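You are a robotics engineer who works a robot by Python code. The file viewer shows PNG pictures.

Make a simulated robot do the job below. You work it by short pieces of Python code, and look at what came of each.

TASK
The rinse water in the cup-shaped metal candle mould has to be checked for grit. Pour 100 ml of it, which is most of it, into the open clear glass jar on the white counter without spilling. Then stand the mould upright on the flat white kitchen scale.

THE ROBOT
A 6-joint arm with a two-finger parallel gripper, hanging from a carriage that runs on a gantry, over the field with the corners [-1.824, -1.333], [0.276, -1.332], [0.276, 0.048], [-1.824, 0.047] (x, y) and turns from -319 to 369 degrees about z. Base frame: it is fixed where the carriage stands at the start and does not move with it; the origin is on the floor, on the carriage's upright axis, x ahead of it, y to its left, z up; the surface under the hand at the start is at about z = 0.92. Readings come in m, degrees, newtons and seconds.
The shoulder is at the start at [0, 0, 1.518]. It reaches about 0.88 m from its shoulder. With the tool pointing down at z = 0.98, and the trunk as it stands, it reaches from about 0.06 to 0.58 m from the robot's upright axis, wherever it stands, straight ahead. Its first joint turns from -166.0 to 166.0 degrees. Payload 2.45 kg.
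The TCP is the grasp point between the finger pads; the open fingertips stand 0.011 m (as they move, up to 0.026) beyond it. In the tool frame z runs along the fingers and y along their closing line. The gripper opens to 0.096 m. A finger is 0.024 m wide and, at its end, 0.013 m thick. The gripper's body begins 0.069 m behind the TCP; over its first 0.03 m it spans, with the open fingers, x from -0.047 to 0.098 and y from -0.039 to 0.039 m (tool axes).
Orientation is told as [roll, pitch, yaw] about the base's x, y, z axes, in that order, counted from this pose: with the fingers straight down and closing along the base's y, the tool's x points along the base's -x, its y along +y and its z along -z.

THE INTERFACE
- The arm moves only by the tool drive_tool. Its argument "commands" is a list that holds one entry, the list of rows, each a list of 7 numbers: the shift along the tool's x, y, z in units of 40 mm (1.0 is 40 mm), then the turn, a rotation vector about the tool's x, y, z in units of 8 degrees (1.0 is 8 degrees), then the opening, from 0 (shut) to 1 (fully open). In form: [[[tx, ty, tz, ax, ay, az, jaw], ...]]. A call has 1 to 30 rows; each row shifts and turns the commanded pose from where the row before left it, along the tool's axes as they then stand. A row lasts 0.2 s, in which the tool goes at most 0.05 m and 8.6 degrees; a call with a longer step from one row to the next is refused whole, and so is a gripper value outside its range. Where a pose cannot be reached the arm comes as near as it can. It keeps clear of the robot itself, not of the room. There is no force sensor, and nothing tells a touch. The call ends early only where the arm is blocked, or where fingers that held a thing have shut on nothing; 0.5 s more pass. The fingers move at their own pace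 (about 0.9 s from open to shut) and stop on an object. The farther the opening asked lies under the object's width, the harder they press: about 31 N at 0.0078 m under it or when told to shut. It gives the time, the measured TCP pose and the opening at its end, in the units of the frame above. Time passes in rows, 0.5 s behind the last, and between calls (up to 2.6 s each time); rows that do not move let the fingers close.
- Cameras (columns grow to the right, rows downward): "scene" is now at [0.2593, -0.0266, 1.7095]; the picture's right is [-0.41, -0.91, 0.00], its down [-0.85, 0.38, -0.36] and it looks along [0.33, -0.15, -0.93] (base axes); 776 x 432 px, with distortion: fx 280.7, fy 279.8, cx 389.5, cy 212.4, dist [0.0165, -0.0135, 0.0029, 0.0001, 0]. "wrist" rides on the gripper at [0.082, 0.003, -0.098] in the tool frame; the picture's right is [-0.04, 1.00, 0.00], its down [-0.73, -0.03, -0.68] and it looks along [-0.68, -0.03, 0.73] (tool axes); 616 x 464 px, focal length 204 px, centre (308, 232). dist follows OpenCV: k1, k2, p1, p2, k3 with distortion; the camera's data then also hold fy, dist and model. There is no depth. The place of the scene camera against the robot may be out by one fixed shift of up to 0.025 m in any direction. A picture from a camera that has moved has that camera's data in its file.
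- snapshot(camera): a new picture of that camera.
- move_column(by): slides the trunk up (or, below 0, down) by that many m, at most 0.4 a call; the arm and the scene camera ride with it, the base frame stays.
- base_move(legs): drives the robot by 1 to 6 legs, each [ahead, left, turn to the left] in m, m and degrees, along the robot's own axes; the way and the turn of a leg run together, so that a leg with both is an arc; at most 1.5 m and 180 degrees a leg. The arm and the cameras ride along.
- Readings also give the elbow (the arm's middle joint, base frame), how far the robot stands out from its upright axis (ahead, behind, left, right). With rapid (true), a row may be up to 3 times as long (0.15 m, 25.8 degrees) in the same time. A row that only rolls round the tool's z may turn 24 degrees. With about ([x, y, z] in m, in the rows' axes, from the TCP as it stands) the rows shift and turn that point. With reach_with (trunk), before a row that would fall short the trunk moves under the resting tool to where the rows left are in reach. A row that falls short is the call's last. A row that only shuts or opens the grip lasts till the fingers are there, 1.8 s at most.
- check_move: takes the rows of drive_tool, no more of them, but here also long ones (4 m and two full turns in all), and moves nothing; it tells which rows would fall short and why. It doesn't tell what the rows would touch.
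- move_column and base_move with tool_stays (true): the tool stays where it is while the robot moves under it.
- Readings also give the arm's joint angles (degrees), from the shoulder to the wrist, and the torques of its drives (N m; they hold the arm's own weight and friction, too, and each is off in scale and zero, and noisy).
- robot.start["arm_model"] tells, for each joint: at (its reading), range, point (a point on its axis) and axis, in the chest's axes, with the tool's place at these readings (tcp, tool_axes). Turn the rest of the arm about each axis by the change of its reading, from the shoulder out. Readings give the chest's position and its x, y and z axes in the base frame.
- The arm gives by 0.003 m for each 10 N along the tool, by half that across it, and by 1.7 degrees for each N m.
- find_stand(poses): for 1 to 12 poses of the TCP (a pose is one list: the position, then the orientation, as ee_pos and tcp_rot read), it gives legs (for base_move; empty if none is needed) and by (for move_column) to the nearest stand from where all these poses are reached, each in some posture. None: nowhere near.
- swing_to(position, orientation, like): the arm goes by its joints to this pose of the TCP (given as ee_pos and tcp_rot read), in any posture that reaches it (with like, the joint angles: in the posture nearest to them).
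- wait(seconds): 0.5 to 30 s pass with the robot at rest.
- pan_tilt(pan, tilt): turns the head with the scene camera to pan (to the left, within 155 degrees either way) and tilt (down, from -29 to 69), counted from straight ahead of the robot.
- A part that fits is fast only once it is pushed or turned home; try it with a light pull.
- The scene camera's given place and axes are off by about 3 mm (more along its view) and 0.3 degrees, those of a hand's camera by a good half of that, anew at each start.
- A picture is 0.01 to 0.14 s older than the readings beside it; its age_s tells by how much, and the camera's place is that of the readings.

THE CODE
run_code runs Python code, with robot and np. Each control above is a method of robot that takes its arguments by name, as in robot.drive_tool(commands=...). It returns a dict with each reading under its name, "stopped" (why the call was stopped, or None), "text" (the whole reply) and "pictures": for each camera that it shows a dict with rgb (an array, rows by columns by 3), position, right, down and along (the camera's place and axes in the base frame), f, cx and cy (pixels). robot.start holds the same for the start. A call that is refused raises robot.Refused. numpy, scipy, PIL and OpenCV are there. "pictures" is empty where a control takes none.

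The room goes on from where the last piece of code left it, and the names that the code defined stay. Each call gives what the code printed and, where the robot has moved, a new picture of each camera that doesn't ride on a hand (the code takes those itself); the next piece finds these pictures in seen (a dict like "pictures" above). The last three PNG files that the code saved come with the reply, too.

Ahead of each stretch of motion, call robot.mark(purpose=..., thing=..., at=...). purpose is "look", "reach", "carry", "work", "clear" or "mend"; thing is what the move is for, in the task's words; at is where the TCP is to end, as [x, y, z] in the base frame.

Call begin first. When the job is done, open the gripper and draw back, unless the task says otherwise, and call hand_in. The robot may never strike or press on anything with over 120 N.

Request:
begin()

```text
The code runs in /workdir/runs/start0.
t: 0.0
ee_pos: [0.4229, 0.1743, 1.0]
tcp_rot: [0.0, 0.1, -0.1]
width: 0.0963
joint angles: [-22.4, 19.5, 0.0, 82.1, 0.0, -101.6, 22.4]
joint torques: [-0.96, 14.57, 0.05, 7.65, 0.11, 0.02, 0.13]
elbow: [0.1423, 0.0598, 1.1956]
trunk travel left (down, up): [-0.551, 0.051]
robot x, y, heading: [0.0013, -0.0015, -0.0]
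stands out: [0.472, 0.094, 0.244, 0.129]
chest position: [0.0009, -0.0002, 1.5168]
chest axes: [[1.0, 0.0, 0.0], [0.0, 1.0, 0.0], [0.0, 0.0, 1.0]]
head pan, tilt: [-24.2, 68.8]
at 0 s; pictures: scene
```

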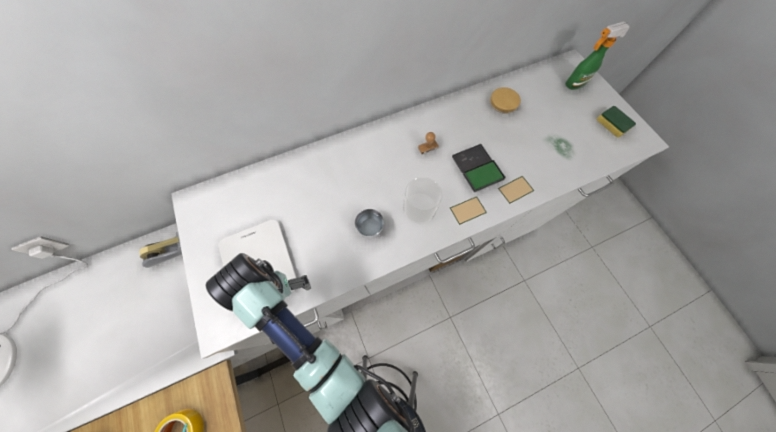

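```python
from PIL import Image
import cv2
print({k:(v if k!='pictures' else list(v)) for k,v in robot.start.items()})
def save(p,name,crop=None,s=1):
    im=Image.fromarray(np.asarray(p['rgb']).astype(np.uint8))
    if crop: im=im.crop(crop)
    if s!=1: im=im.resize((int(im.width*s),int(im.height*s)),Image.BICUBIC)
    im.save(name)
r=robot.snapshot(camera='scene'); S0=r['pictures']['scene']
r=robot.snapshot(camera='wrist'); W0=r['pictures']['wrist']
print({k:v for k,v in S0.items() if k!='rgb'})
print({k:v for k,v in W0.items() if k!='rgb'})
save(S0,'s.png',s=2); save(S0,'s_crop.png',(330,160,470,260),8); save(W0,'w.png',s=2)
```

```text
{'stopped': None, 'text': 't: 0.0\nee_pos: [0.4229, 0.1743, 1.0]\ntcp_rot: [0.0, 0.1, -0.1]\nwidth: 0.0963\njoint angles: [-22.4, 19.5, 0.0, 82.1, 0.0, -101.6, 22.4]\njoint torques: [-0.96, 14.57, 0.05, 7.65, 0.11, 0.02, 0.13]\nelbow: [0.1423, 0.0598, 1.1956]\ntrunk travel left (down, up): [-0.551, 0.051]\nrobot x, y, heading: [0.0013, -0.0015, -0.0]\nstands out: [0.472, 0.094, 0.244, 0.129]\nchest position: [0.0009, -0.0002, 1.5168]\nchest axes: [[1.0, 0.0, 0.0], [0.0, 1.0, 0.0], [0.0, 0.0, 1.0]]\nhead pan, tilt: [-24.2, 68.8]', 't': 0.0, 'ee_pos': [0.4229, 0.1743, 1.0], 'tcp_rot': [0.0, 0.1, -0.1], 'width': 0.0963, 'joint angles': [-22.4, 19.5, 0.0, 82.1, 0.0, -101.6, 22.4], 'joint torques': [-0.96, 14.57, 0.05, 7.65, 0.11, 0.02, 0.13], 'elbow': [0.1423, 0.0598, 1.1956], 'trunk travel left (down, up)': [-0.551, 0.051], 'robot x, y, heading': [0.0013, -0.0015, -0.0], 'stands out': [0.472, 0.094, 0.244, 0.129], 'chest position': [0.0009, -0.0002, 1.5168], 'chest axes': [[1.0, 0.0, 0.0], [0.0, 1.0, 0.0], [0.0, 0.0, 1.0]], 'head pan, tilt': [-24.2, 68.8], 'pictures': ['scene', 'wrist'], 'arm_model': {'at': [-22.41, 19.51, 0.0, 82.11, 0.0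, -101.61, 22.41], 'range': [[-164.0, 164.0], [-66.0, 124.0], [0.0, 0.0], [2.0, 147.0], [-164.0, 164.0], [-115.0, 55.0], [-172.0, 172.0]], 'point': [[0.0, 0.0, 0.1009], [0.0, 0.0, 0.0], [0.0328, 0.0135, -0.1001], [0.1411, 0.0582, -0.3215], [0.2359, 0.0973, -0.3376], [0.4231, 0.1745, -0.296], [0.4231, 0.1745, -0.366]], 'axis': [[0.0, 0.0, -1.0], [0.3812, -0.9245, 0.0], [0.0, 0.0, 0.0], [0.3812, -0.9245, 0.0], [0.9055, 0.3734, 0.2014], [0.3812, -0.9245, 0.0], [0.0001, 0.0, -1.0]], 'slides': [False, False, False, False, False, False, False], 'tcp': [0.4231, 0.1745, -0.5176], 'tool_axes': [[-1.0, 0.0, -0.0001], [0.0, 1.0, 0.0], [0.0001, 0.0, -1.0]]}}
{'position': array([ 0.2593, -0.0266,  1.7095]), 'right': array([-0.4104, -0.9119,  0.    ]), 'down': array([-0.8499,  0.3825, -0.3624]), 'along': array([ 0.3304, -0.1487, -0.932 ]), 'f': 280.7, 'cx': 389.5, 'cy': 212.4, 'fy': 279.8, 'dist': array([ 0.0165, -0.0135,  0.0029,  0.0001,  0.    ]), 'model': 'radial', 'age_s': 0.034}
{'position': array([0.3423, 0.1785, 1.0983]), 'right': array([ 3.800e-02,  9.993e-01, -5.000e-04]), 'down': array([ 0.7341, -0.0276,  0.6784]), 'along': array([ 0.6779, -0.0261, -0.7347]), 'f': 203.7, 'cx': 308.0, 'cy': 232.0, 'age_s': 0.04}
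at 0 s; pictures: s.png, s_crop.png, w.png
```

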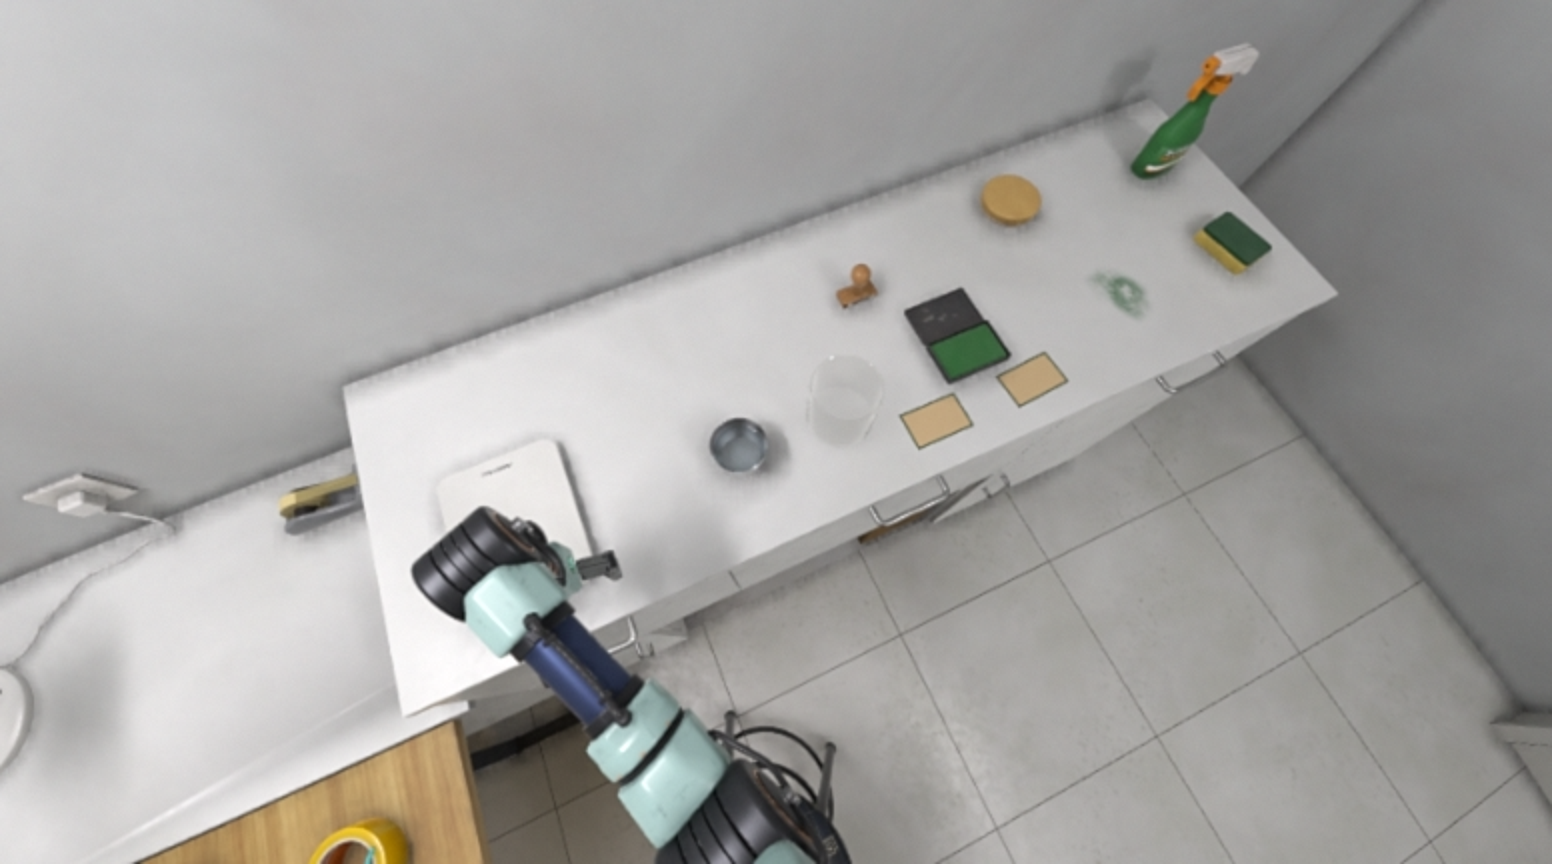

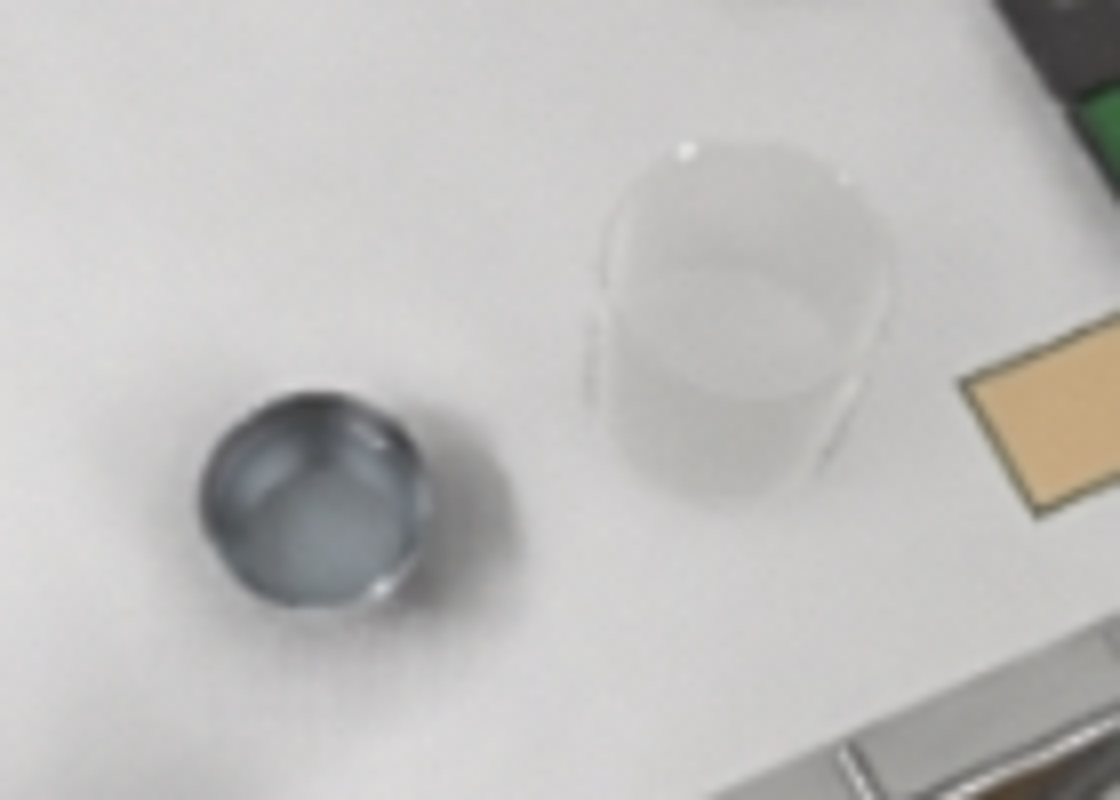

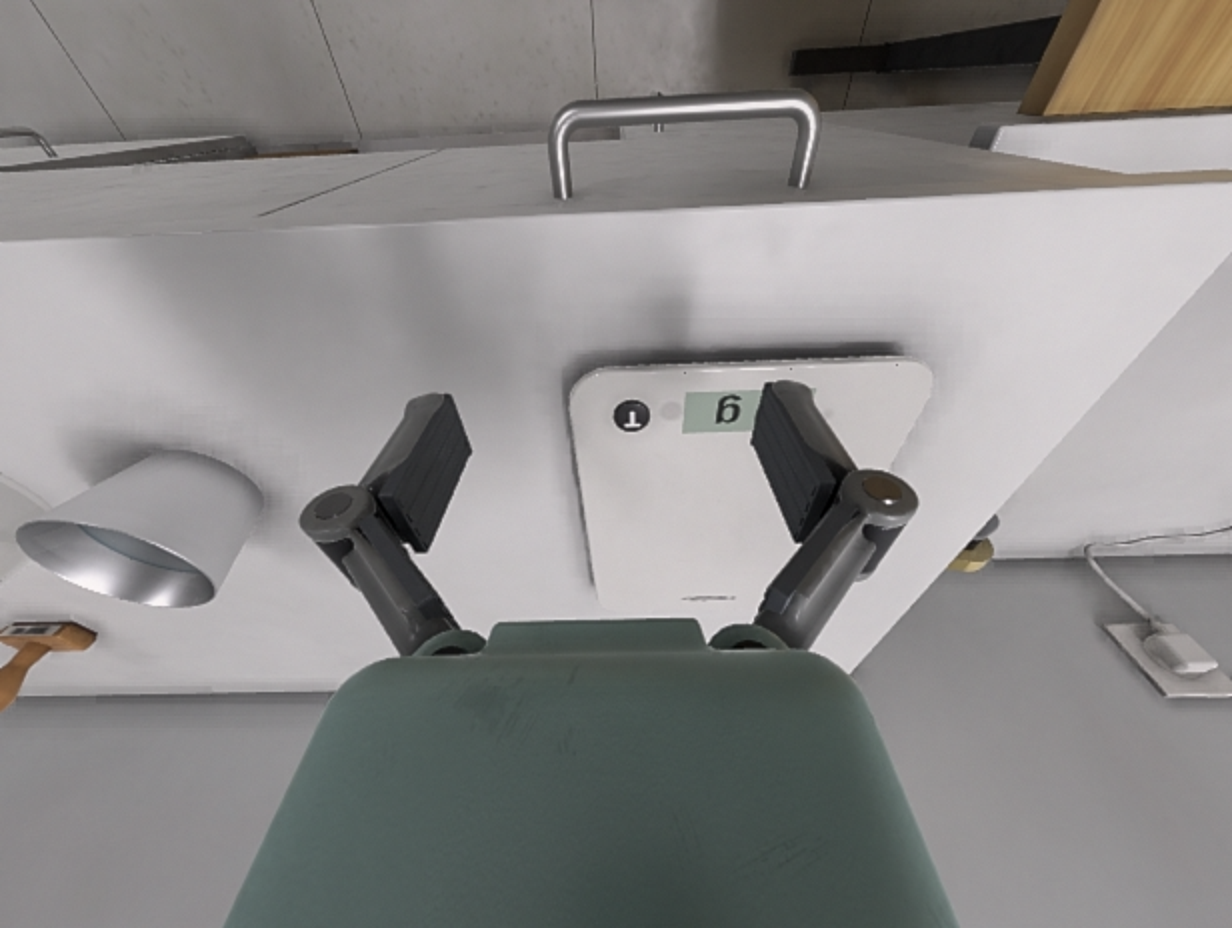

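```python
def proj(p,X):
    X=np.atleast_2d(np.array(X,float))-p['position']
    x=X@p['right']; y=X@p['down']; z=X@p['along']
    a=x/z;b=y/z
    if 'dist' in p:
        k1,k2,p1,p2,k3=p['dist']; r2=a*a+b*b
        k=1+k1*r2+k2*r2**2+k3*r2**3
        a,b=a*k+2*p1*a*b+p2*(r2+2*a*a), b*k+p1*(r2+2*b*b)+2*p2*a*b
    return np.c_[p['f']*a+p['cx'],p.get('fy',p['f'])*b+p['cy']]
def ray(p,u,v):
    if 'dist' in p:
        K=np.array([[p['f'],0,p['cx']],[0,p['fy'],p['cy']],[0,0,1]])
        a,b=cv2.undistortPoints(np.array([[[u,v]]],float),K,np.array(p['dist']))[0,0]
    else: a,b=(u-p['cx'])/p['f'],(v-p['cy'])/p['f']
    d=a*p['right']+b*p['down']+p['along']; return d/np.linalg.norm(d)
def onz(p,u,v,z):
    d=ray(p,u,v); return p['position']+d*(z-p['position'][2])/d[2]
def avg(cam,n=6):
    ps=[robot.snapshot(camera=cam)['pictures'][cam] for _ in range(n)]
    p=dict(ps[0]); p['rgb']=np.mean([np.asarray(q['rgb'],float) for q in ps],0); return p
save(W0,'w_crop.png',(0,200,160,320),8)
save(W0,'w_crop2.png',(270,160,480,320),6)
for n,uv in dict(mould=(369.5,222.5),jarb=(420,208),edge1=(202,357),edge2=(668,147),back1=(172,193),back2=(574,50),scale1=(278,219),scale2=(218,240)).items():
    print(n,onz(S0,*uv,0.92))
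print(onz(W0,105,245,0.92), onz(W0,300,105,0.92), onz(W0,500,97,0.92))
a=robot.snapshot(camera='wrist'); print(a['t'], np.abs(a['pictures']['wrist']['rgb'].astype(float)-W0['rgb']).mean())
```

```text
mould [ 0.5341244 -0.085035   0.92     ]
jarb [ 0.51432136 -0.24291869  0.92      ]
edge1 [0.37825921 0.43360687 0.92      ]
edge2 [ 0.37568449 -1.09239518  0.92      ]
back1 [0.87527136 0.43308563 0.92      ]
back2 [ 0.86749026 -1.08816391  0.92      ]
scale1 [0.65678141 0.15938915 0.92      ]
scale2 [0.66537353 0.33499612 0.92      ]
[ 0.51956094 -0.08568994  0.92      ] [0.37598752 0.17108573 0.92      ] [0.37649205 0.31907456 0.92      ]
Traceback (most recent call last):
  File "code2", line 27, in <module>
    a=robot.snapshot(camera='wrist'); print(a['t'], np.abs(a['pictures']['wrist']['rgb'].astype(float)-W0['rgb']).mean())
                                            ~^^^^^
KeyError: 't'
at 0 s; pictures: w_crop.png, w_crop2.png
```

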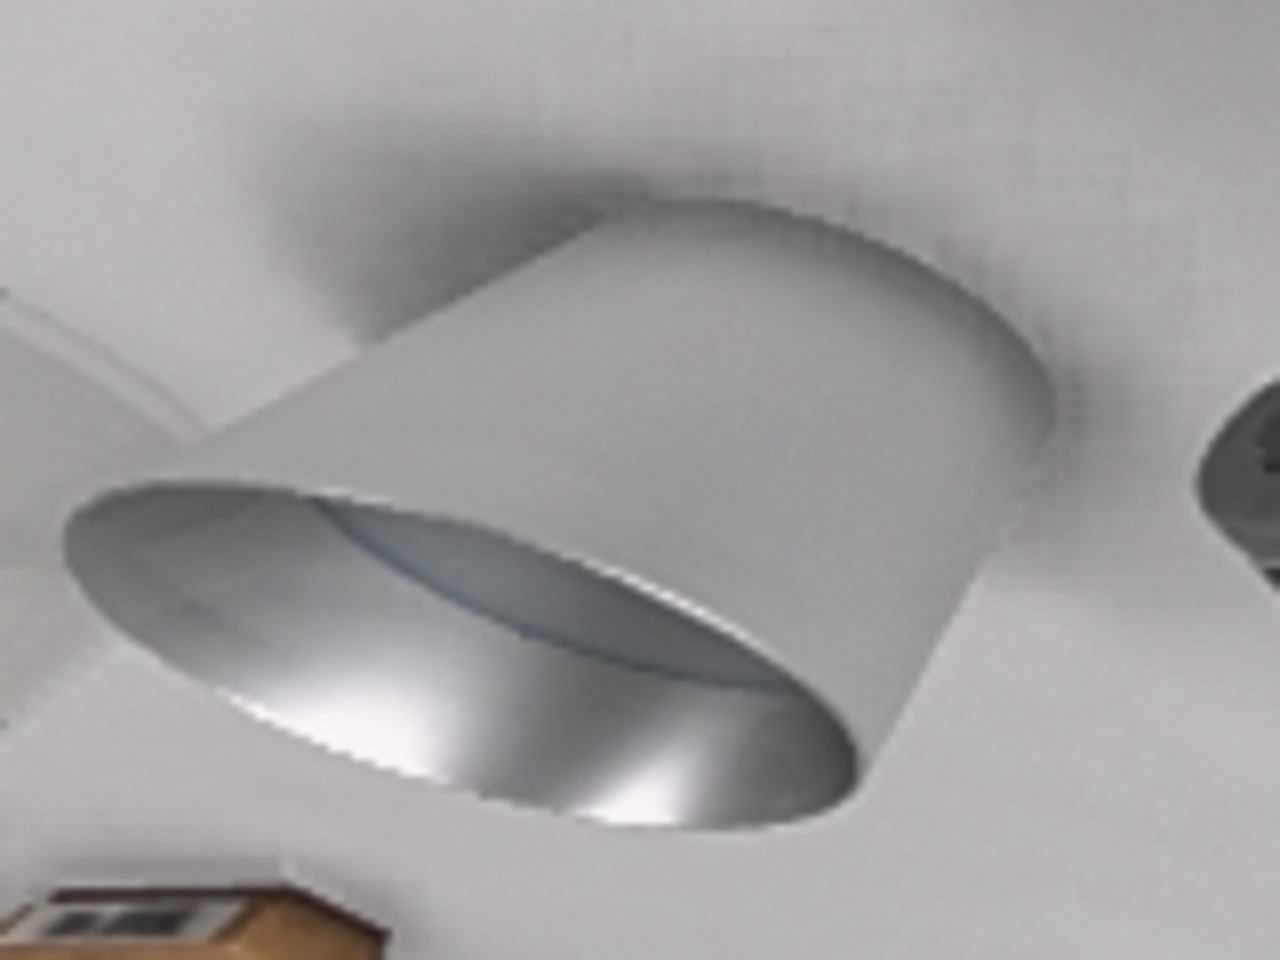

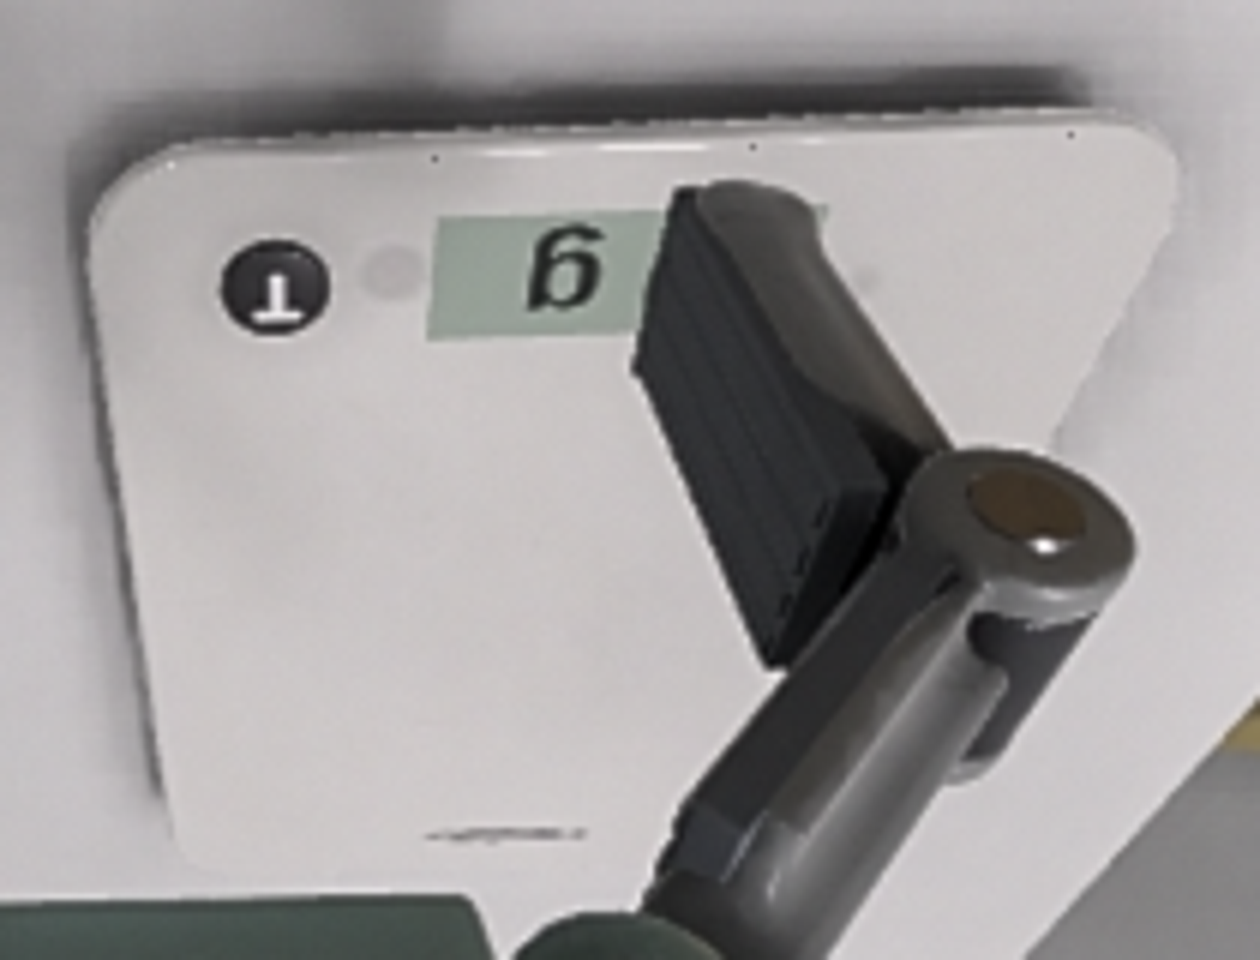

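```python
from scipy.optimize import least_squares
from scipy.spatial.transform import Rotation as Rot
TH=np.linspace(0,2*np.pi,721)
def circ(c,r,z): return np.c_[c[0]+r*np.cos(TH),c[1]+r*np.sin(TH),np.full_like(TH,z)]
def dpoly(pts,P):
    A=P[:-1];B=P[1:];d=B-A
    out=[]
    for q in pts:
        t=np.clip(((q-A)*d).sum(1)/((d*d).sum(1)+1e-12),0,1)
        v=q-(A+t[:,None]*d); n=np.linalg.norm(v,axis=1); i=n.argmin()
        out.append(n[i]*np.sign(d[i,0]*v[i,1]-d[i,1]*v[i,0]))
    return np.array(out)
def cp(l,off,s): return np.array(l,float)/s+np.array(off)
rimW=cp([(63,545),(90,503),(140,485),(200,481),(300,489),(400,503),(500,530),(600,565),(700,610),(780,665),(840,725),(860,770),(845,800),(800,820),(720,828),(620,822),(500,800),(400,772),(300,735),(200,682),(120,625),(75,575)],(0,200),8)
botW=cp([(620,203),(690,198),(780,212),(870,243),(950,285),(1020,345),(1055,400),(1052,440)],(0,200),8)
watW=cp([(315,500),(370,552),(450,603),(550,645),(650,674),(740,688),(795,690)],(0,200),8)
rimS=cp([(200,500),(225,432),(270,400),(320,390),(380,408),(420,455),(432,505),(410,565),(380,595),(310,610),(250,592),(215,550)],(330,160),8)
for z0 in (0.915,0.92,0.925):
    def res(x):
        c=x[:2]
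        return np.r_[dpoly(rimW,proj(W0,circ(c,x[2],x[4]))),dpoly(botW,proj(W0,circ(c,x[3],z0))),dpoly(watW,proj(W0,circ(c,x[3]+(x[2]-x[3])*(x[5]-z0)/(x[4]-z0)-0.001,x[5])))]
    f=least_squares(res,[0.52,-0.085,0.037,0.032,0.99,0.96],x_scale=0.01)
    print(z0,f.x.round(4),np.abs(f.fun).mean())
    x=f.x
    g=least_squares(lambda y:dpoly(rimS,proj(S0,circ(y[:2],y[2],x[4]))),[0.52,-0.085,0.037],x_scale=0.01); print('  scene',g.x.round(4),np.abs(g.fun).mean())
```

```text
0.915 [ 0.5222 -0.0935  0.041   0.0324  0.9758  0.9548] 0.2214406350413981
  scene [ 0.5152 -0.0813  0.0402] 0.17841353154187942
0.92 [ 0.5173 -0.0861  0.0399  0.0315  0.9792  0.9588] 0.2211482111445849
  scene [ 0.514 -0.081  0.04 ] 0.17841353177458188
0.925 [ 0.5124 -0.0786  0.0387  0.0306  0.9825  0.9627] 0.2208475430548775
  scene [ 0.5128 -0.0808  0.0398] 0.17841353215018954
at 0 s; pictures: none, as the robot has not moved
```

```python
SA=avg('scene',8); WA=avg('wrist',6)
def enh(p,name,crop,s,lo=None,hi=None):
    a=np.asarray(p['rgb'],np.float32)[crop[1]:crop[3],crop[0]:crop[2]]
    if lo is None: lo,hi=np.percentile(a,1),np.percentile(a,99.5)
    a=cv2.resize(a,None,fx=s,fy=s,interpolation=cv2.INTER_CUBIC)
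    Image.fromarray(np.clip((a-lo)/(hi-lo)*255,0,255).astype(np.uint8)).save(name)
enh(SA,'jar.png',(392,168,452,232),14,170,225)
AM=robot.start['arm_model']
def fk(q,chest=np.array(robot.start['chest position']),hd=0,pts=False):
    R=np.eye(3);t=np.zeros(3);P=[]
    for i in range(7):
        ax=np.array(AM['axis'][i]);p=np.array(AM['point'][i])
        P.append(R@p+t)
        if np.linalg.norm(ax)<0.5: continue
        Ri=Rot.from_rotvec(ax/np.linalg.norm(ax)*np.radians(q[i]-AM['at'][i])).as_matrix()
        t=t+R@(p-Ri@p);R=R@Ri
    H=Rot.from_euler('z',hd,degrees=True).as_matrix()
    pos=H@(R@np.array(AM['tcp'])+t)+chest; Rt=H@R@np.array(AM['tool_axes']).T
    if pts: return pos,Rt,np.array(P)@H.T+chest
    return pos,Rt
R0=np.diag([-1.,1,-1])
def rpy2R(rpy): return Rot.from_euler('xyz',rpy,degrees=True).as_matrix()@R0
def R2rpy(R): return Rot.from_matrix(R@R0.T).as_euler('xyz',degrees=True)
def toolR(az,phi):
    h=np.array([np.cos(np.radians(az)),np.sin(np.radians(az)),0]);Z=np.array([0,0,1.]);f=np.radians(phi)
    z=h*np.cos(f)-Z*np.sin(f);x=h*np.sin(f)+Z*np.cos(f);return np.c_[x,np.cross(z,x),z]
idx=[0,1,3,4,5,6]
def ik(pos,R,q0,**k):
    def res(v):
        q=np.zeros(7);q[idx]=v;p,Rt=fk(q,**k)
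        return np.r_[p-pos,0.2*Rot.from_matrix(Rt@R.T).as_rotvec()]
    f=least_squares(res,np.array(q0,float)[idx]);q=np.zeros(7);q[idx]=f.x
    return q,np.abs(f.fun).max()
q0=robot.start['joint angles']
for az in (-90,-75,-60,-45):
  for phi in (35,45):
    print(az,phi);q=q0
    q,e=ik(np.array([0.47,0.1,1.02]),toolR(-135,65),q)
    for n,p,f in [('grasp',(0.517,-0.085,0.948),phi),('prepour',(0.517,-0.18,1.10),phi+10),('pour',(0.517,-0.18,1.11),phi+58),('scale',(0.55,0.245,0.97),phi)]:
        q,e=ik(np.array(p),toolR(az,f),q);print('   ',n,q.round(0),round(e,4))
# pad corners in tool frame
Rt=rpy2R(robot.start['tcp_rot']);pt=np.array(robot.start['ee_pos'])
for uv in [(675,190),(632,372),(768,668),(830,490)]:
    u,v=np.array(uv)/6+[270,160];d=Rt.T@ray(W0,u,v);o=Rt.T@(W0['position']-pt);print((o+d*(0.048-o[1])/d[1]).round(4))
```

```text
-90 35
    grasp [-10.  44.   0.  13. -55. -75. -57.] 0.0086
    prepour [   3.   31.    0.   71.  -45.  -96. -100.] 0.0
    pour [  20.   39.    0.   70.    3. -110. -109.] 0.0
    scale [-38.  53.   0.  13. -40. -81. -48.] 0.0541
-90 45
    grasp [ -8.  46.   0.  13. -47. -73. -62.] 0.0009
    prepour [  6.  88.   0. -49. -50. -48. -58.] 0.0
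    pour [  24.   89.    0.  -39.   14.  -56. -123.] 0.0
    scale [-36.  54.   0.  13. -34. -78. -48.] 0.0429
-75 35
    grasp [-11.  51.   0.  -9. -67. -63. -50.] 0.0
    prepour [  3.  87.   0. -57. -76. -44. -44.] 0.0
    pour [  20.   92.    0.  -44.    3.  -49. -127.] 0.0
    scale [-39.  51.   0.  13. -47. -76. -55.] 0.0419
-75 45
    grasp [ -8.  28.   0.  47. -47. -74. -84.] 0.0
    prepour [   7.   26.    0.   84.  -32.  -94. -119.] 0.0
    pour [  23.   44.    0.   60.   11. -112. -125.] 0.0
    scale [-37.  52.   0.  13. -40. -74. -57.] 0.0329
-60 35
    grasp [-10.  19.   0.  55. -58. -64. -88.] 0.0
    prepour [   6.   17.    0.   92.  -36.  -81. -129.] 0.0
    pour [  20.   40.    0.   69.    2. -111. -139.] 0.0
    scale [-40.  49.   0.  13. -53. -71. -61.] 0.028
-60 45
    grasp [  -7.   19.    0.   61.  -45.  -67. -100.] 0.0
    prepour [   9.   21.    0.   91.  -27.  -89. -134.] 0.0
    pour [  22.   46.    0.   56.    9. -112. -140.] 0.0
    scale [-38.  51.   0.  13. -45. -69. -66.] 0.0211
-45 35
    grasp [  -6.   11.    0.   67.  -55.  -52. -103.] 0.0
    prepour [  10.   13.    0.   98.  -25.  -74. -146.] 0.0
    pour [  20.   40.    0.   68.    1. -111. -154.] 0.0
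    scale [-41.  47.   0.  13. -60. -64. -67.] 0.014
-45 45
    grasp [  -4.   12.    0.   71.  -39.  -57. -117.] 0.0
    prepour [  12.   18.    0.   96.  -18.  -84. -150.] 0.0
    pour [  21.   48.    0.   53.    6. -113. -155.] 0.0
    scale [-39.  49.   0.  13. -50. -63. -73.] 0.0088
[0.0112 0.048  0.0122]
[-0.0131  0.048   0.0117]
[-0.0086  0.048  -0.0338]
[ 0.0118  0.048  -0.032 ]
at 0 s; pictures: jar.png
```

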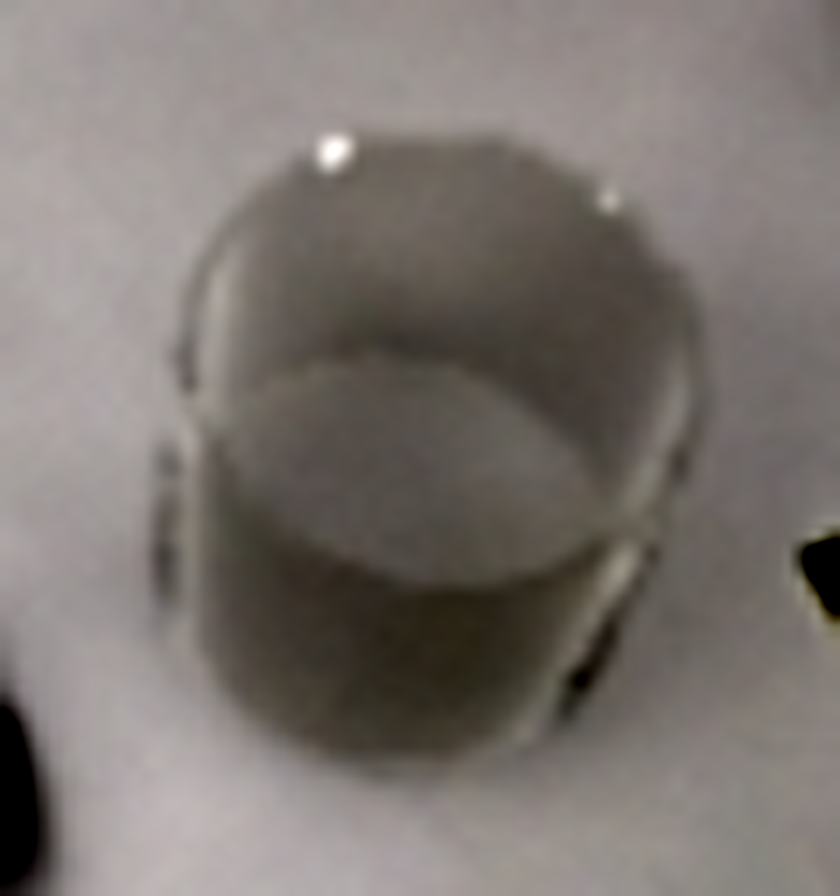

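```python
jr=cp([(180,340),(200,250),(260,185),(335,145),(420,135),(500,145),(610,200),(680,280),(705,370),(690,460),(620,545),(540,578),(460,590),(380,575),(300,540),(230,470)],(392,168),14)
jb=cp([(380,352),(300,370),(460,370),(540,420),(600,500),(400,775),(300,750),(220,680),(500,755),(160,540),(595,675)],(392,168),14)
f=least_squares(lambda x:np.r_[dpoly(jr,proj(S0,circ(x[:2],x[2],x[4]))),dpoly(jb,proj(S0,circ(x[:2],x[3],0.92)))],[0.51,-0.24,0.045,0.045,1.05],x_scale=0.01)
print('jar',f.x.round(4),np.abs(f.fun).mean())
for z in (0.935,0.945):
    print(z,[onz(W0,*(np.array(uv)/6+[270,160]),z)[:2].round(3) for uv in [(95,230),(180,850),(200,150),(1100,120),(1178,200),(275,287),(430,340),(510,835)]])
    print(z,[onz(S0,*(np.array(uv)/2),z)[:2].round(3) for uv in [(557,436),(435,480),(497,469),(590,550)]])
c0=np.array(robot.start['chest position'])
def path_q(keys,q,chest,n=6):
    out=[]
    for (p0,a0,f0),(p1,a1,f1) in zip(keys[:-1],keys[1:]):
        for s in np.linspace(0,1,n+1)[1:]:
            q,e=ik(np.array(p0)*(1-s)+np.array(p1)*s,toolR(a0+(a1-a0)*s,f0+(f1-f0)*s),q,chest=chest)
        out.append((q.round(0),round(e,4)))
    return out
for dx,dz in [(0,-0.1),(0,-0.15),(0.08,0),(0.1,-0.04)]:
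  for az,phi in [(-90,35),(-70,35)]:
    print(dx,dz,az,phi)
    keys=[((0.423,0.174,1.0),-180,90),((0.5,0.02,1.02),az,phi),((0.517,-0.085,0.948),az,phi),((0.517,-0.17,1.05),az,phi+20),((0.517,-0.18,1.08),az,phi+60),((0.517,-0.1,1.08),az,phi),((0.56,0.245,0.97),az+20,phi)]
    for o in path_q(keys,q0,c0+[dx,0,dz]):print('   ',*o)
```

```text
jar [ 0.5146 -0.2425  0.0493  0.049   1.0247] 0.3464155695487011
0.935 [array([0.449, 0.153]), array([0.644, 0.154]), array([0.435, 0.171]), array([0.435, 0.303]), array([0.45 , 0.321]), array([0.461, 0.182]), array([0.473, 0.208]), array([0.639, 0.241])]
0.935 [array([0.652, 0.154]), array([0.658, 0.329]), array([0.638, 0.246]), array([0.473, 0.159])]
0.945 [array([0.442, 0.155]), array([0.625, 0.156]), array([0.43 , 0.171]), array([0.43 , 0.296]), array([0.443, 0.313]), array([0.454, 0.181]), array([0.465, 0.206]), array([0.621, 0.237])]
0.945 [array([0.647, 0.151]), array([0.653, 0.325]), array([0.633, 0.242]), array([0.47 , 0.156])]
0 -0.1 -90 35
    [ -22.   35.    0.   62.  -55. -112.  -83.] 0.0
    [-11.  34.   0.  51. -54. -95. -79.] 0.0
    [   5.   33.    0.   81.  -37. -107. -108.] 0.0
    [  21.   43.    0.   76.    5. -121. -108.] 0.0
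    [  -9.   33.    0.   76.  -58. -108. -101.] 0.0
    [-40.  58.   0.  13. -50. -85. -63.] 0.0207
0 -0.1 -70 35
    [ -24.   23.    0.   81.  -56. -101. -100.] 0.0
    [-11.  20.   0.  72. -54. -84. -98.] 0.0
    [   6.   27.    0.   92.  -32. -100. -127.] 0.0
    [  21.   44.    0.   74.    4. -121. -129.] 0.0
    [  -9.   23.    0.   94.  -54.  -96. -118.] 0.0
    [-41.  56.   0.  13. -57. -78. -71.] 0.0021
0 -0.15 -90 35
    [ -22.   36.    0.   70.  -58. -117.  -91.] 0.0
    [ -11.   32.    0.   63.  -55. -101.  -88.] 0.0
    [   5.   36.    0.   85.  -38. -113. -113.] 0.0
    [  21.   47.    0.   78.    6. -127. -108.] 0.0
    [  -9.   36.    0.   82.  -61. -112. -109.] 0.0
    [-40.  62.   0.  13. -50. -91. -66.] 0.0141
0 -0.15 -70 35
    [ -24.   25.    0.   88.  -58. -106. -107.] 0.0
    [ -11.   20.    0.   82.  -54.  -89. -105.] 0.0
    [   6.   30.    0.   96.  -33. -107. -131.] 0.0
    [  21.   48.    0.   76.    5. -128. -128.] 0.0
    [  -9.   26.    0.   98.  -55. -101. -124.] 0.0
    [-41.  47.   0.  39. -55. -89. -86.] 0.0
0.08 0 -90 35
    [ -26.   22.    0.   65.  -51. -109.  -72.] 0.0
    [-13.  22.   0.  50. -53. -90. -68.] 0.0
    [   6.   16.    0.   89.  -35.  -99. -103.] 0.0
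    [  25.   26.    0.   88.    5. -115. -112.] 0.0
    [ -11.   17.    0.   83.  -56. -105.  -92.] 0.0
    [-45.  48.   0.  13. -47. -83. -53.] 0.0235
0.08 0 -70 35
    [-28.  10.   0.  81. -55. -98. -87.] 0.0
    [-13.   9.   0.  69. -56. -77. -84.] 0.0
    [   7.   10.    0.   98.  -31.  -90. -122.] 0.0
    [  24.   27.    0.   86.    4. -116. -132.] 0.0
    [ -11.    7.    0.   97.  -54.  -91. -107.] 0.0
    [-46.  46.   0.  13. -56. -75. -60.] 0.0047
0.1 -0.04 -90 35
    [ -27.   17.    0.   79.  -54. -115.  -79.] 0.0
    [-13.  15.   0.  68. -53. -97. -77.] 0.0
    [   6.   15.    0.   99.  -36. -106. -109.] 0.0
    [  26.   25.    0.   97.    5. -124. -113.] 0.0
    [ -11.   15.    0.   94.  -59. -110. -100.] 0.0
    [-46.  51.   0.  13. -47. -90. -53.] 0.0103
0.1 -0.04 -70 35
    [ -30.    7.    0.   93.  -56. -103.  -93.] 0.0
    [-14.   4.   0.  83. -55. -83. -91.] 0.0
    [   8.    8.    0.  108.  -31.  -97. -127.] 0.0
    [  25.   26.    0.   95.    4. -125. -133.] 0.0
    [ -11.    5.    0.  107.  -54.  -96. -113.] 0.0
    [-48.  34.   0.  43. -54. -89. -74.] 0.0
at 0 s; pictures: none, as the robot has not moved
```

```python
def hv(az): return np.array([np.cos(np.radians(az)),np.sin(np.radians(az)),0])
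for az,phi in [(-70,32),(-60,32),(-50,32)]:
    print(az,phi); h=hv(az); G=np.array([0.517,-0.085,0.948]); J=np.array([0.516,-0.244,0])
    keys=[((0.423,0.174,1.0),-180,90),(G-0.1*toolR(az,phi)[:,2],az,phi),(G,az,phi),(G+[-.01,-.02,0.13],az,phi),(J-0.07*h+[0,0,1.07],az,phi+25),(J-0.065*h+[0,0,1.075],az,phi+62),((0.5,-0.1,1.08),az,phi),((0.56,0.238,1.02),-20,phi),((0.56,0.238,0.962),-20,phi)]
    for o in path_q(keys,q0,c0):print('   ',*o)
def rows_for(poses,p,R,jaw):
    rows=[]
    for i,(p1,R1) in enumerate(poses):
        j=jaw[i] if hasattr(jaw,'__len__') else jaw
        rows.append([*map(float,R.T@(p1-p)/0.04),*map(float,np.degrees(Rot.from_matrix(R.T@R1).as_rotvec())/8),float(j)]);p,R=p1,R1
    return rows
def ease(n):
    s=np.linspace(0,1,n+1)[1:]; return s*s*(3-2*s)
def mj(n):
    s=np.linspace(0,1,n+1)[1:]; return s**3*(10-15*s+6*s*s)
def stat(rows):
    a=np.array(rows);print(len(a),'rows, max step mm',np.linalg.norm(a[:,:3],axis=1).max()*40,'deg',np.linalg.norm(a[:,3:6],axis=1).max()*8)
AZ,PHI=-60,32
G=np.array([0.517,-0.085,0.948]);PRE=G-0.095*toolR(AZ,PHI)[:,2]
p0=np.array(robot.start['ee_pos']);Rs=rpy2R(robot.start['tcp_rot'])
C1=PRE-0.07*toolR(AZ,PHI)[:,2]
poses=[((1-s)**2*p0+2*s*(1-s)*C1+s*s*PRE,toolR(-180+(AZ+180)*s,90+(PHI-90)*s)) for s in ease(24)]
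rows=rows_for(poses,p0,Rs,1.0);stat(rows);print(PRE)
print(robot.check_move(commands=[rows])['text'])
```

```text
-70 32
    [-22.  21.   0.  60. -58. -87. -82.] 0.0
    [-11.  28.   0.  39. -63. -71. -74.] 0.0
    [  -9.   18.    0.   80.  -57.  -85. -102.] 0.0
    [   8.   20.    0.   88.  -29.  -91. -123.] 0.0
    [  22.   35.    0.   71.    3. -108. -131.] 0.0
    [ -10.   17.    0.   82.  -57.  -86. -103.] 0.0
    [ -38.   27.    0.   55.  -57.  -59. -100.] 0.0
    [-38.  35.   0.  29. -69. -51. -81.] 0.0
-60 32
    [-22.  12.   0.  74. -58. -81. -91.] 0.0
    [-10.  19.   0.  52. -63. -64. -84.] 0.0
    [  -8.   12.    0.   88.  -54.  -77. -111.] 0.0
    [  11.   15.    0.   95.  -24.  -88. -135.] 0.0
    [  22.   34.    0.   73.    3. -110. -141.] 0.0
    [  -9.   11.    0.   90.  -54.  -78. -111.] 0.0
    [ -38.   27.    0.   55.  -57.  -59. -100.] 0.0
    [-38.  35.   0.  29. -69. -51. -81.] 0.0
-50 32
    [-20.   4.   0.  84. -57. -72. -99.] 0.0
    [ -9.  13.   0.  62. -61. -55. -93.] 0.0
    [  -6.    7.    0.   94.  -49.  -69. -120.] 0.0
    [  14.   12.    0.  100.  -19.  -84. -147.] 0.0
    [  23.   33.    0.   74.    2. -111. -152.] 0.0
    [  -7.    6.    0.   96.  -49.  -70. -120.] 0.0
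    [ -38.   27.    0.   55.  -57.  -59. -100.] 0.0
    [-38.  35.   0.  29. -69. -51. -81.] 0.0
24 rows, max step mm 13.367808127577563 deg 8.309701987327058
[ 0.47671772 -0.01522904  0.99834233]
every row is in reach
at 0 s; pictures: scene
```

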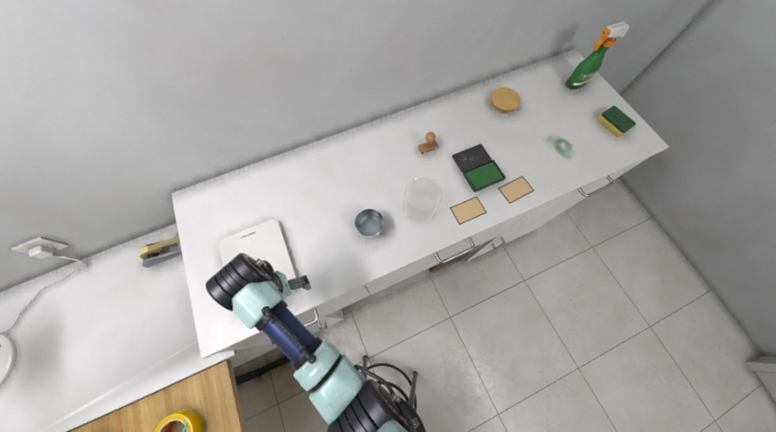

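```python
robot.mark(purpose='reach',thing='metal candle mould',at=[float(v) for v in G])
st=robot.drive_tool(commands=[rows]);print(st['text'])
cmd=poses[-1]
W1=avg('wrist',6);st1=st
print({k:v for k,v in W1.items() if k!='rgb'})
save(W1,'w.png',s=2)
```

```text
t: 5.1
ee_pos: [0.4765, -0.0138, 0.9988]
tcp_rot: [-0.4, 57.8, 119.7]
width: 0.0963
joint angles: [-21.1, 12.2, 0.0, 72.8, -58.2, -79.8, -90.3]
joint torques: [-0.91, 12.19, -0.18, 7.26, -1.28, 0.16, 0.07]
elbow: [0.1029, 0.0408, 1.1786]
joints allow a turn about the tool's z of: [260.0, -80.0]
trunk travel left (down, up): [-0.551, 0.051]
robot x, y, heading: [0.0013, -0.0015, -0.0]
stands out: [0.537, 0.094, 0.211, 0.129]
chest position: [0.0009, -0.0002, 1.5168]
chest axes: [[1.0, 0.0, -0.0001], [0.0, 1.0, 0.0], [0.0001, 0.0, 1.0]]
head pan, tilt: [-24.2, 68.8]
{'position': array([0.4534, 0.0173, 1.1198]), 'right': array([-0.8764, -0.4802, -0.0367]), 'down': array([-0.4558,  0.8517, -0.2586]), 'along': array([ 0.1555, -0.21  , -0.9653]), 'f': 203.7, 'cx': 308.0, 'cy': 232.0, 'age_s': 0.04}
at 5 s; pictures: scene, w.png
```

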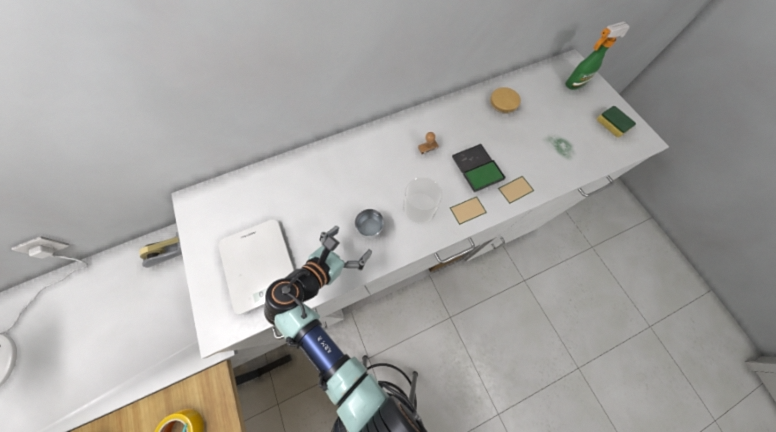

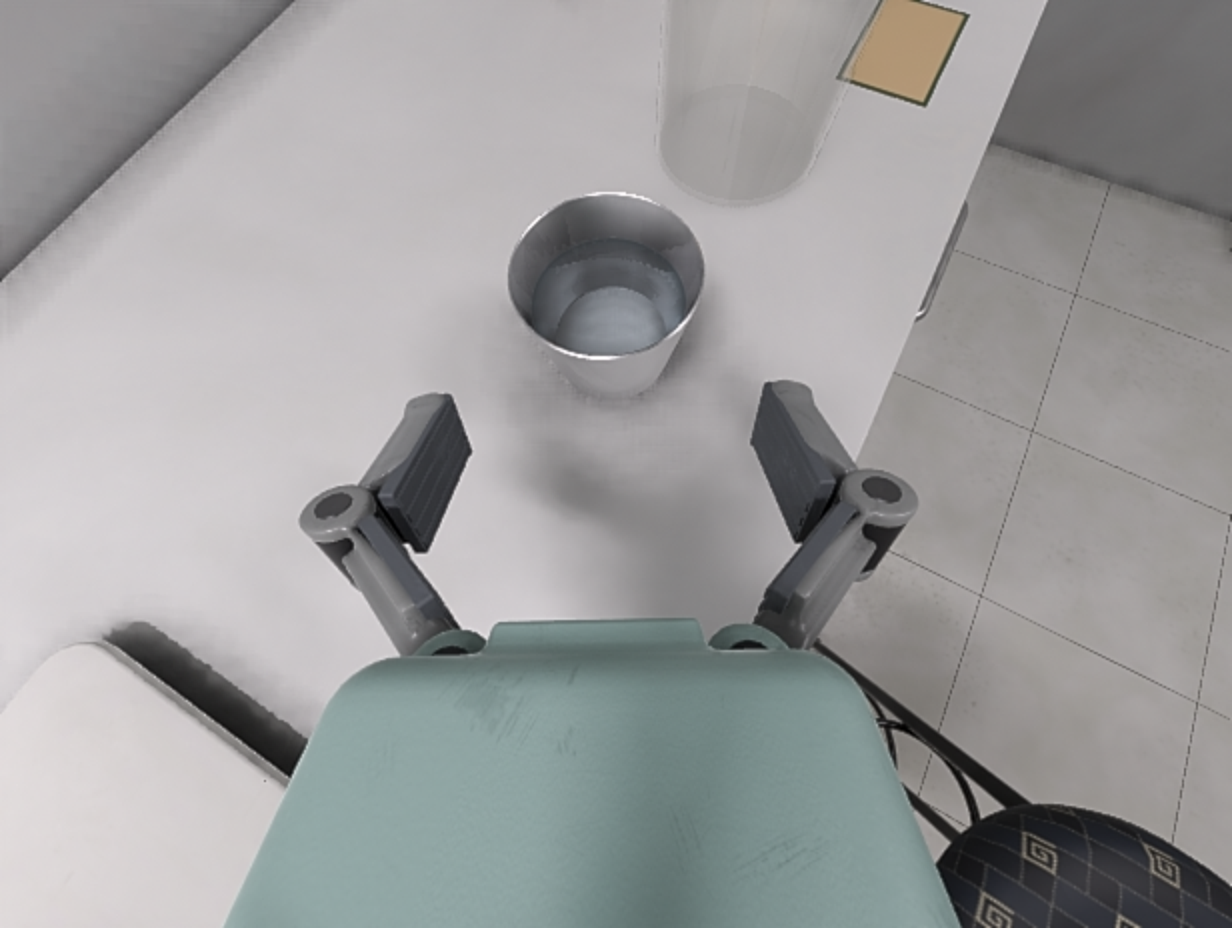

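```python
enh(W1,'a.png',(245,88,361,208),9,20,230)
enh(W1,'b.png',(315,0,495,115),7,130,215)
S1=avg('scene',6);enh(S1,'c.png',(205,205,315,325),8,120,250)
```

```text
at 5 s; pictures: a.png, b.png, c.png
```

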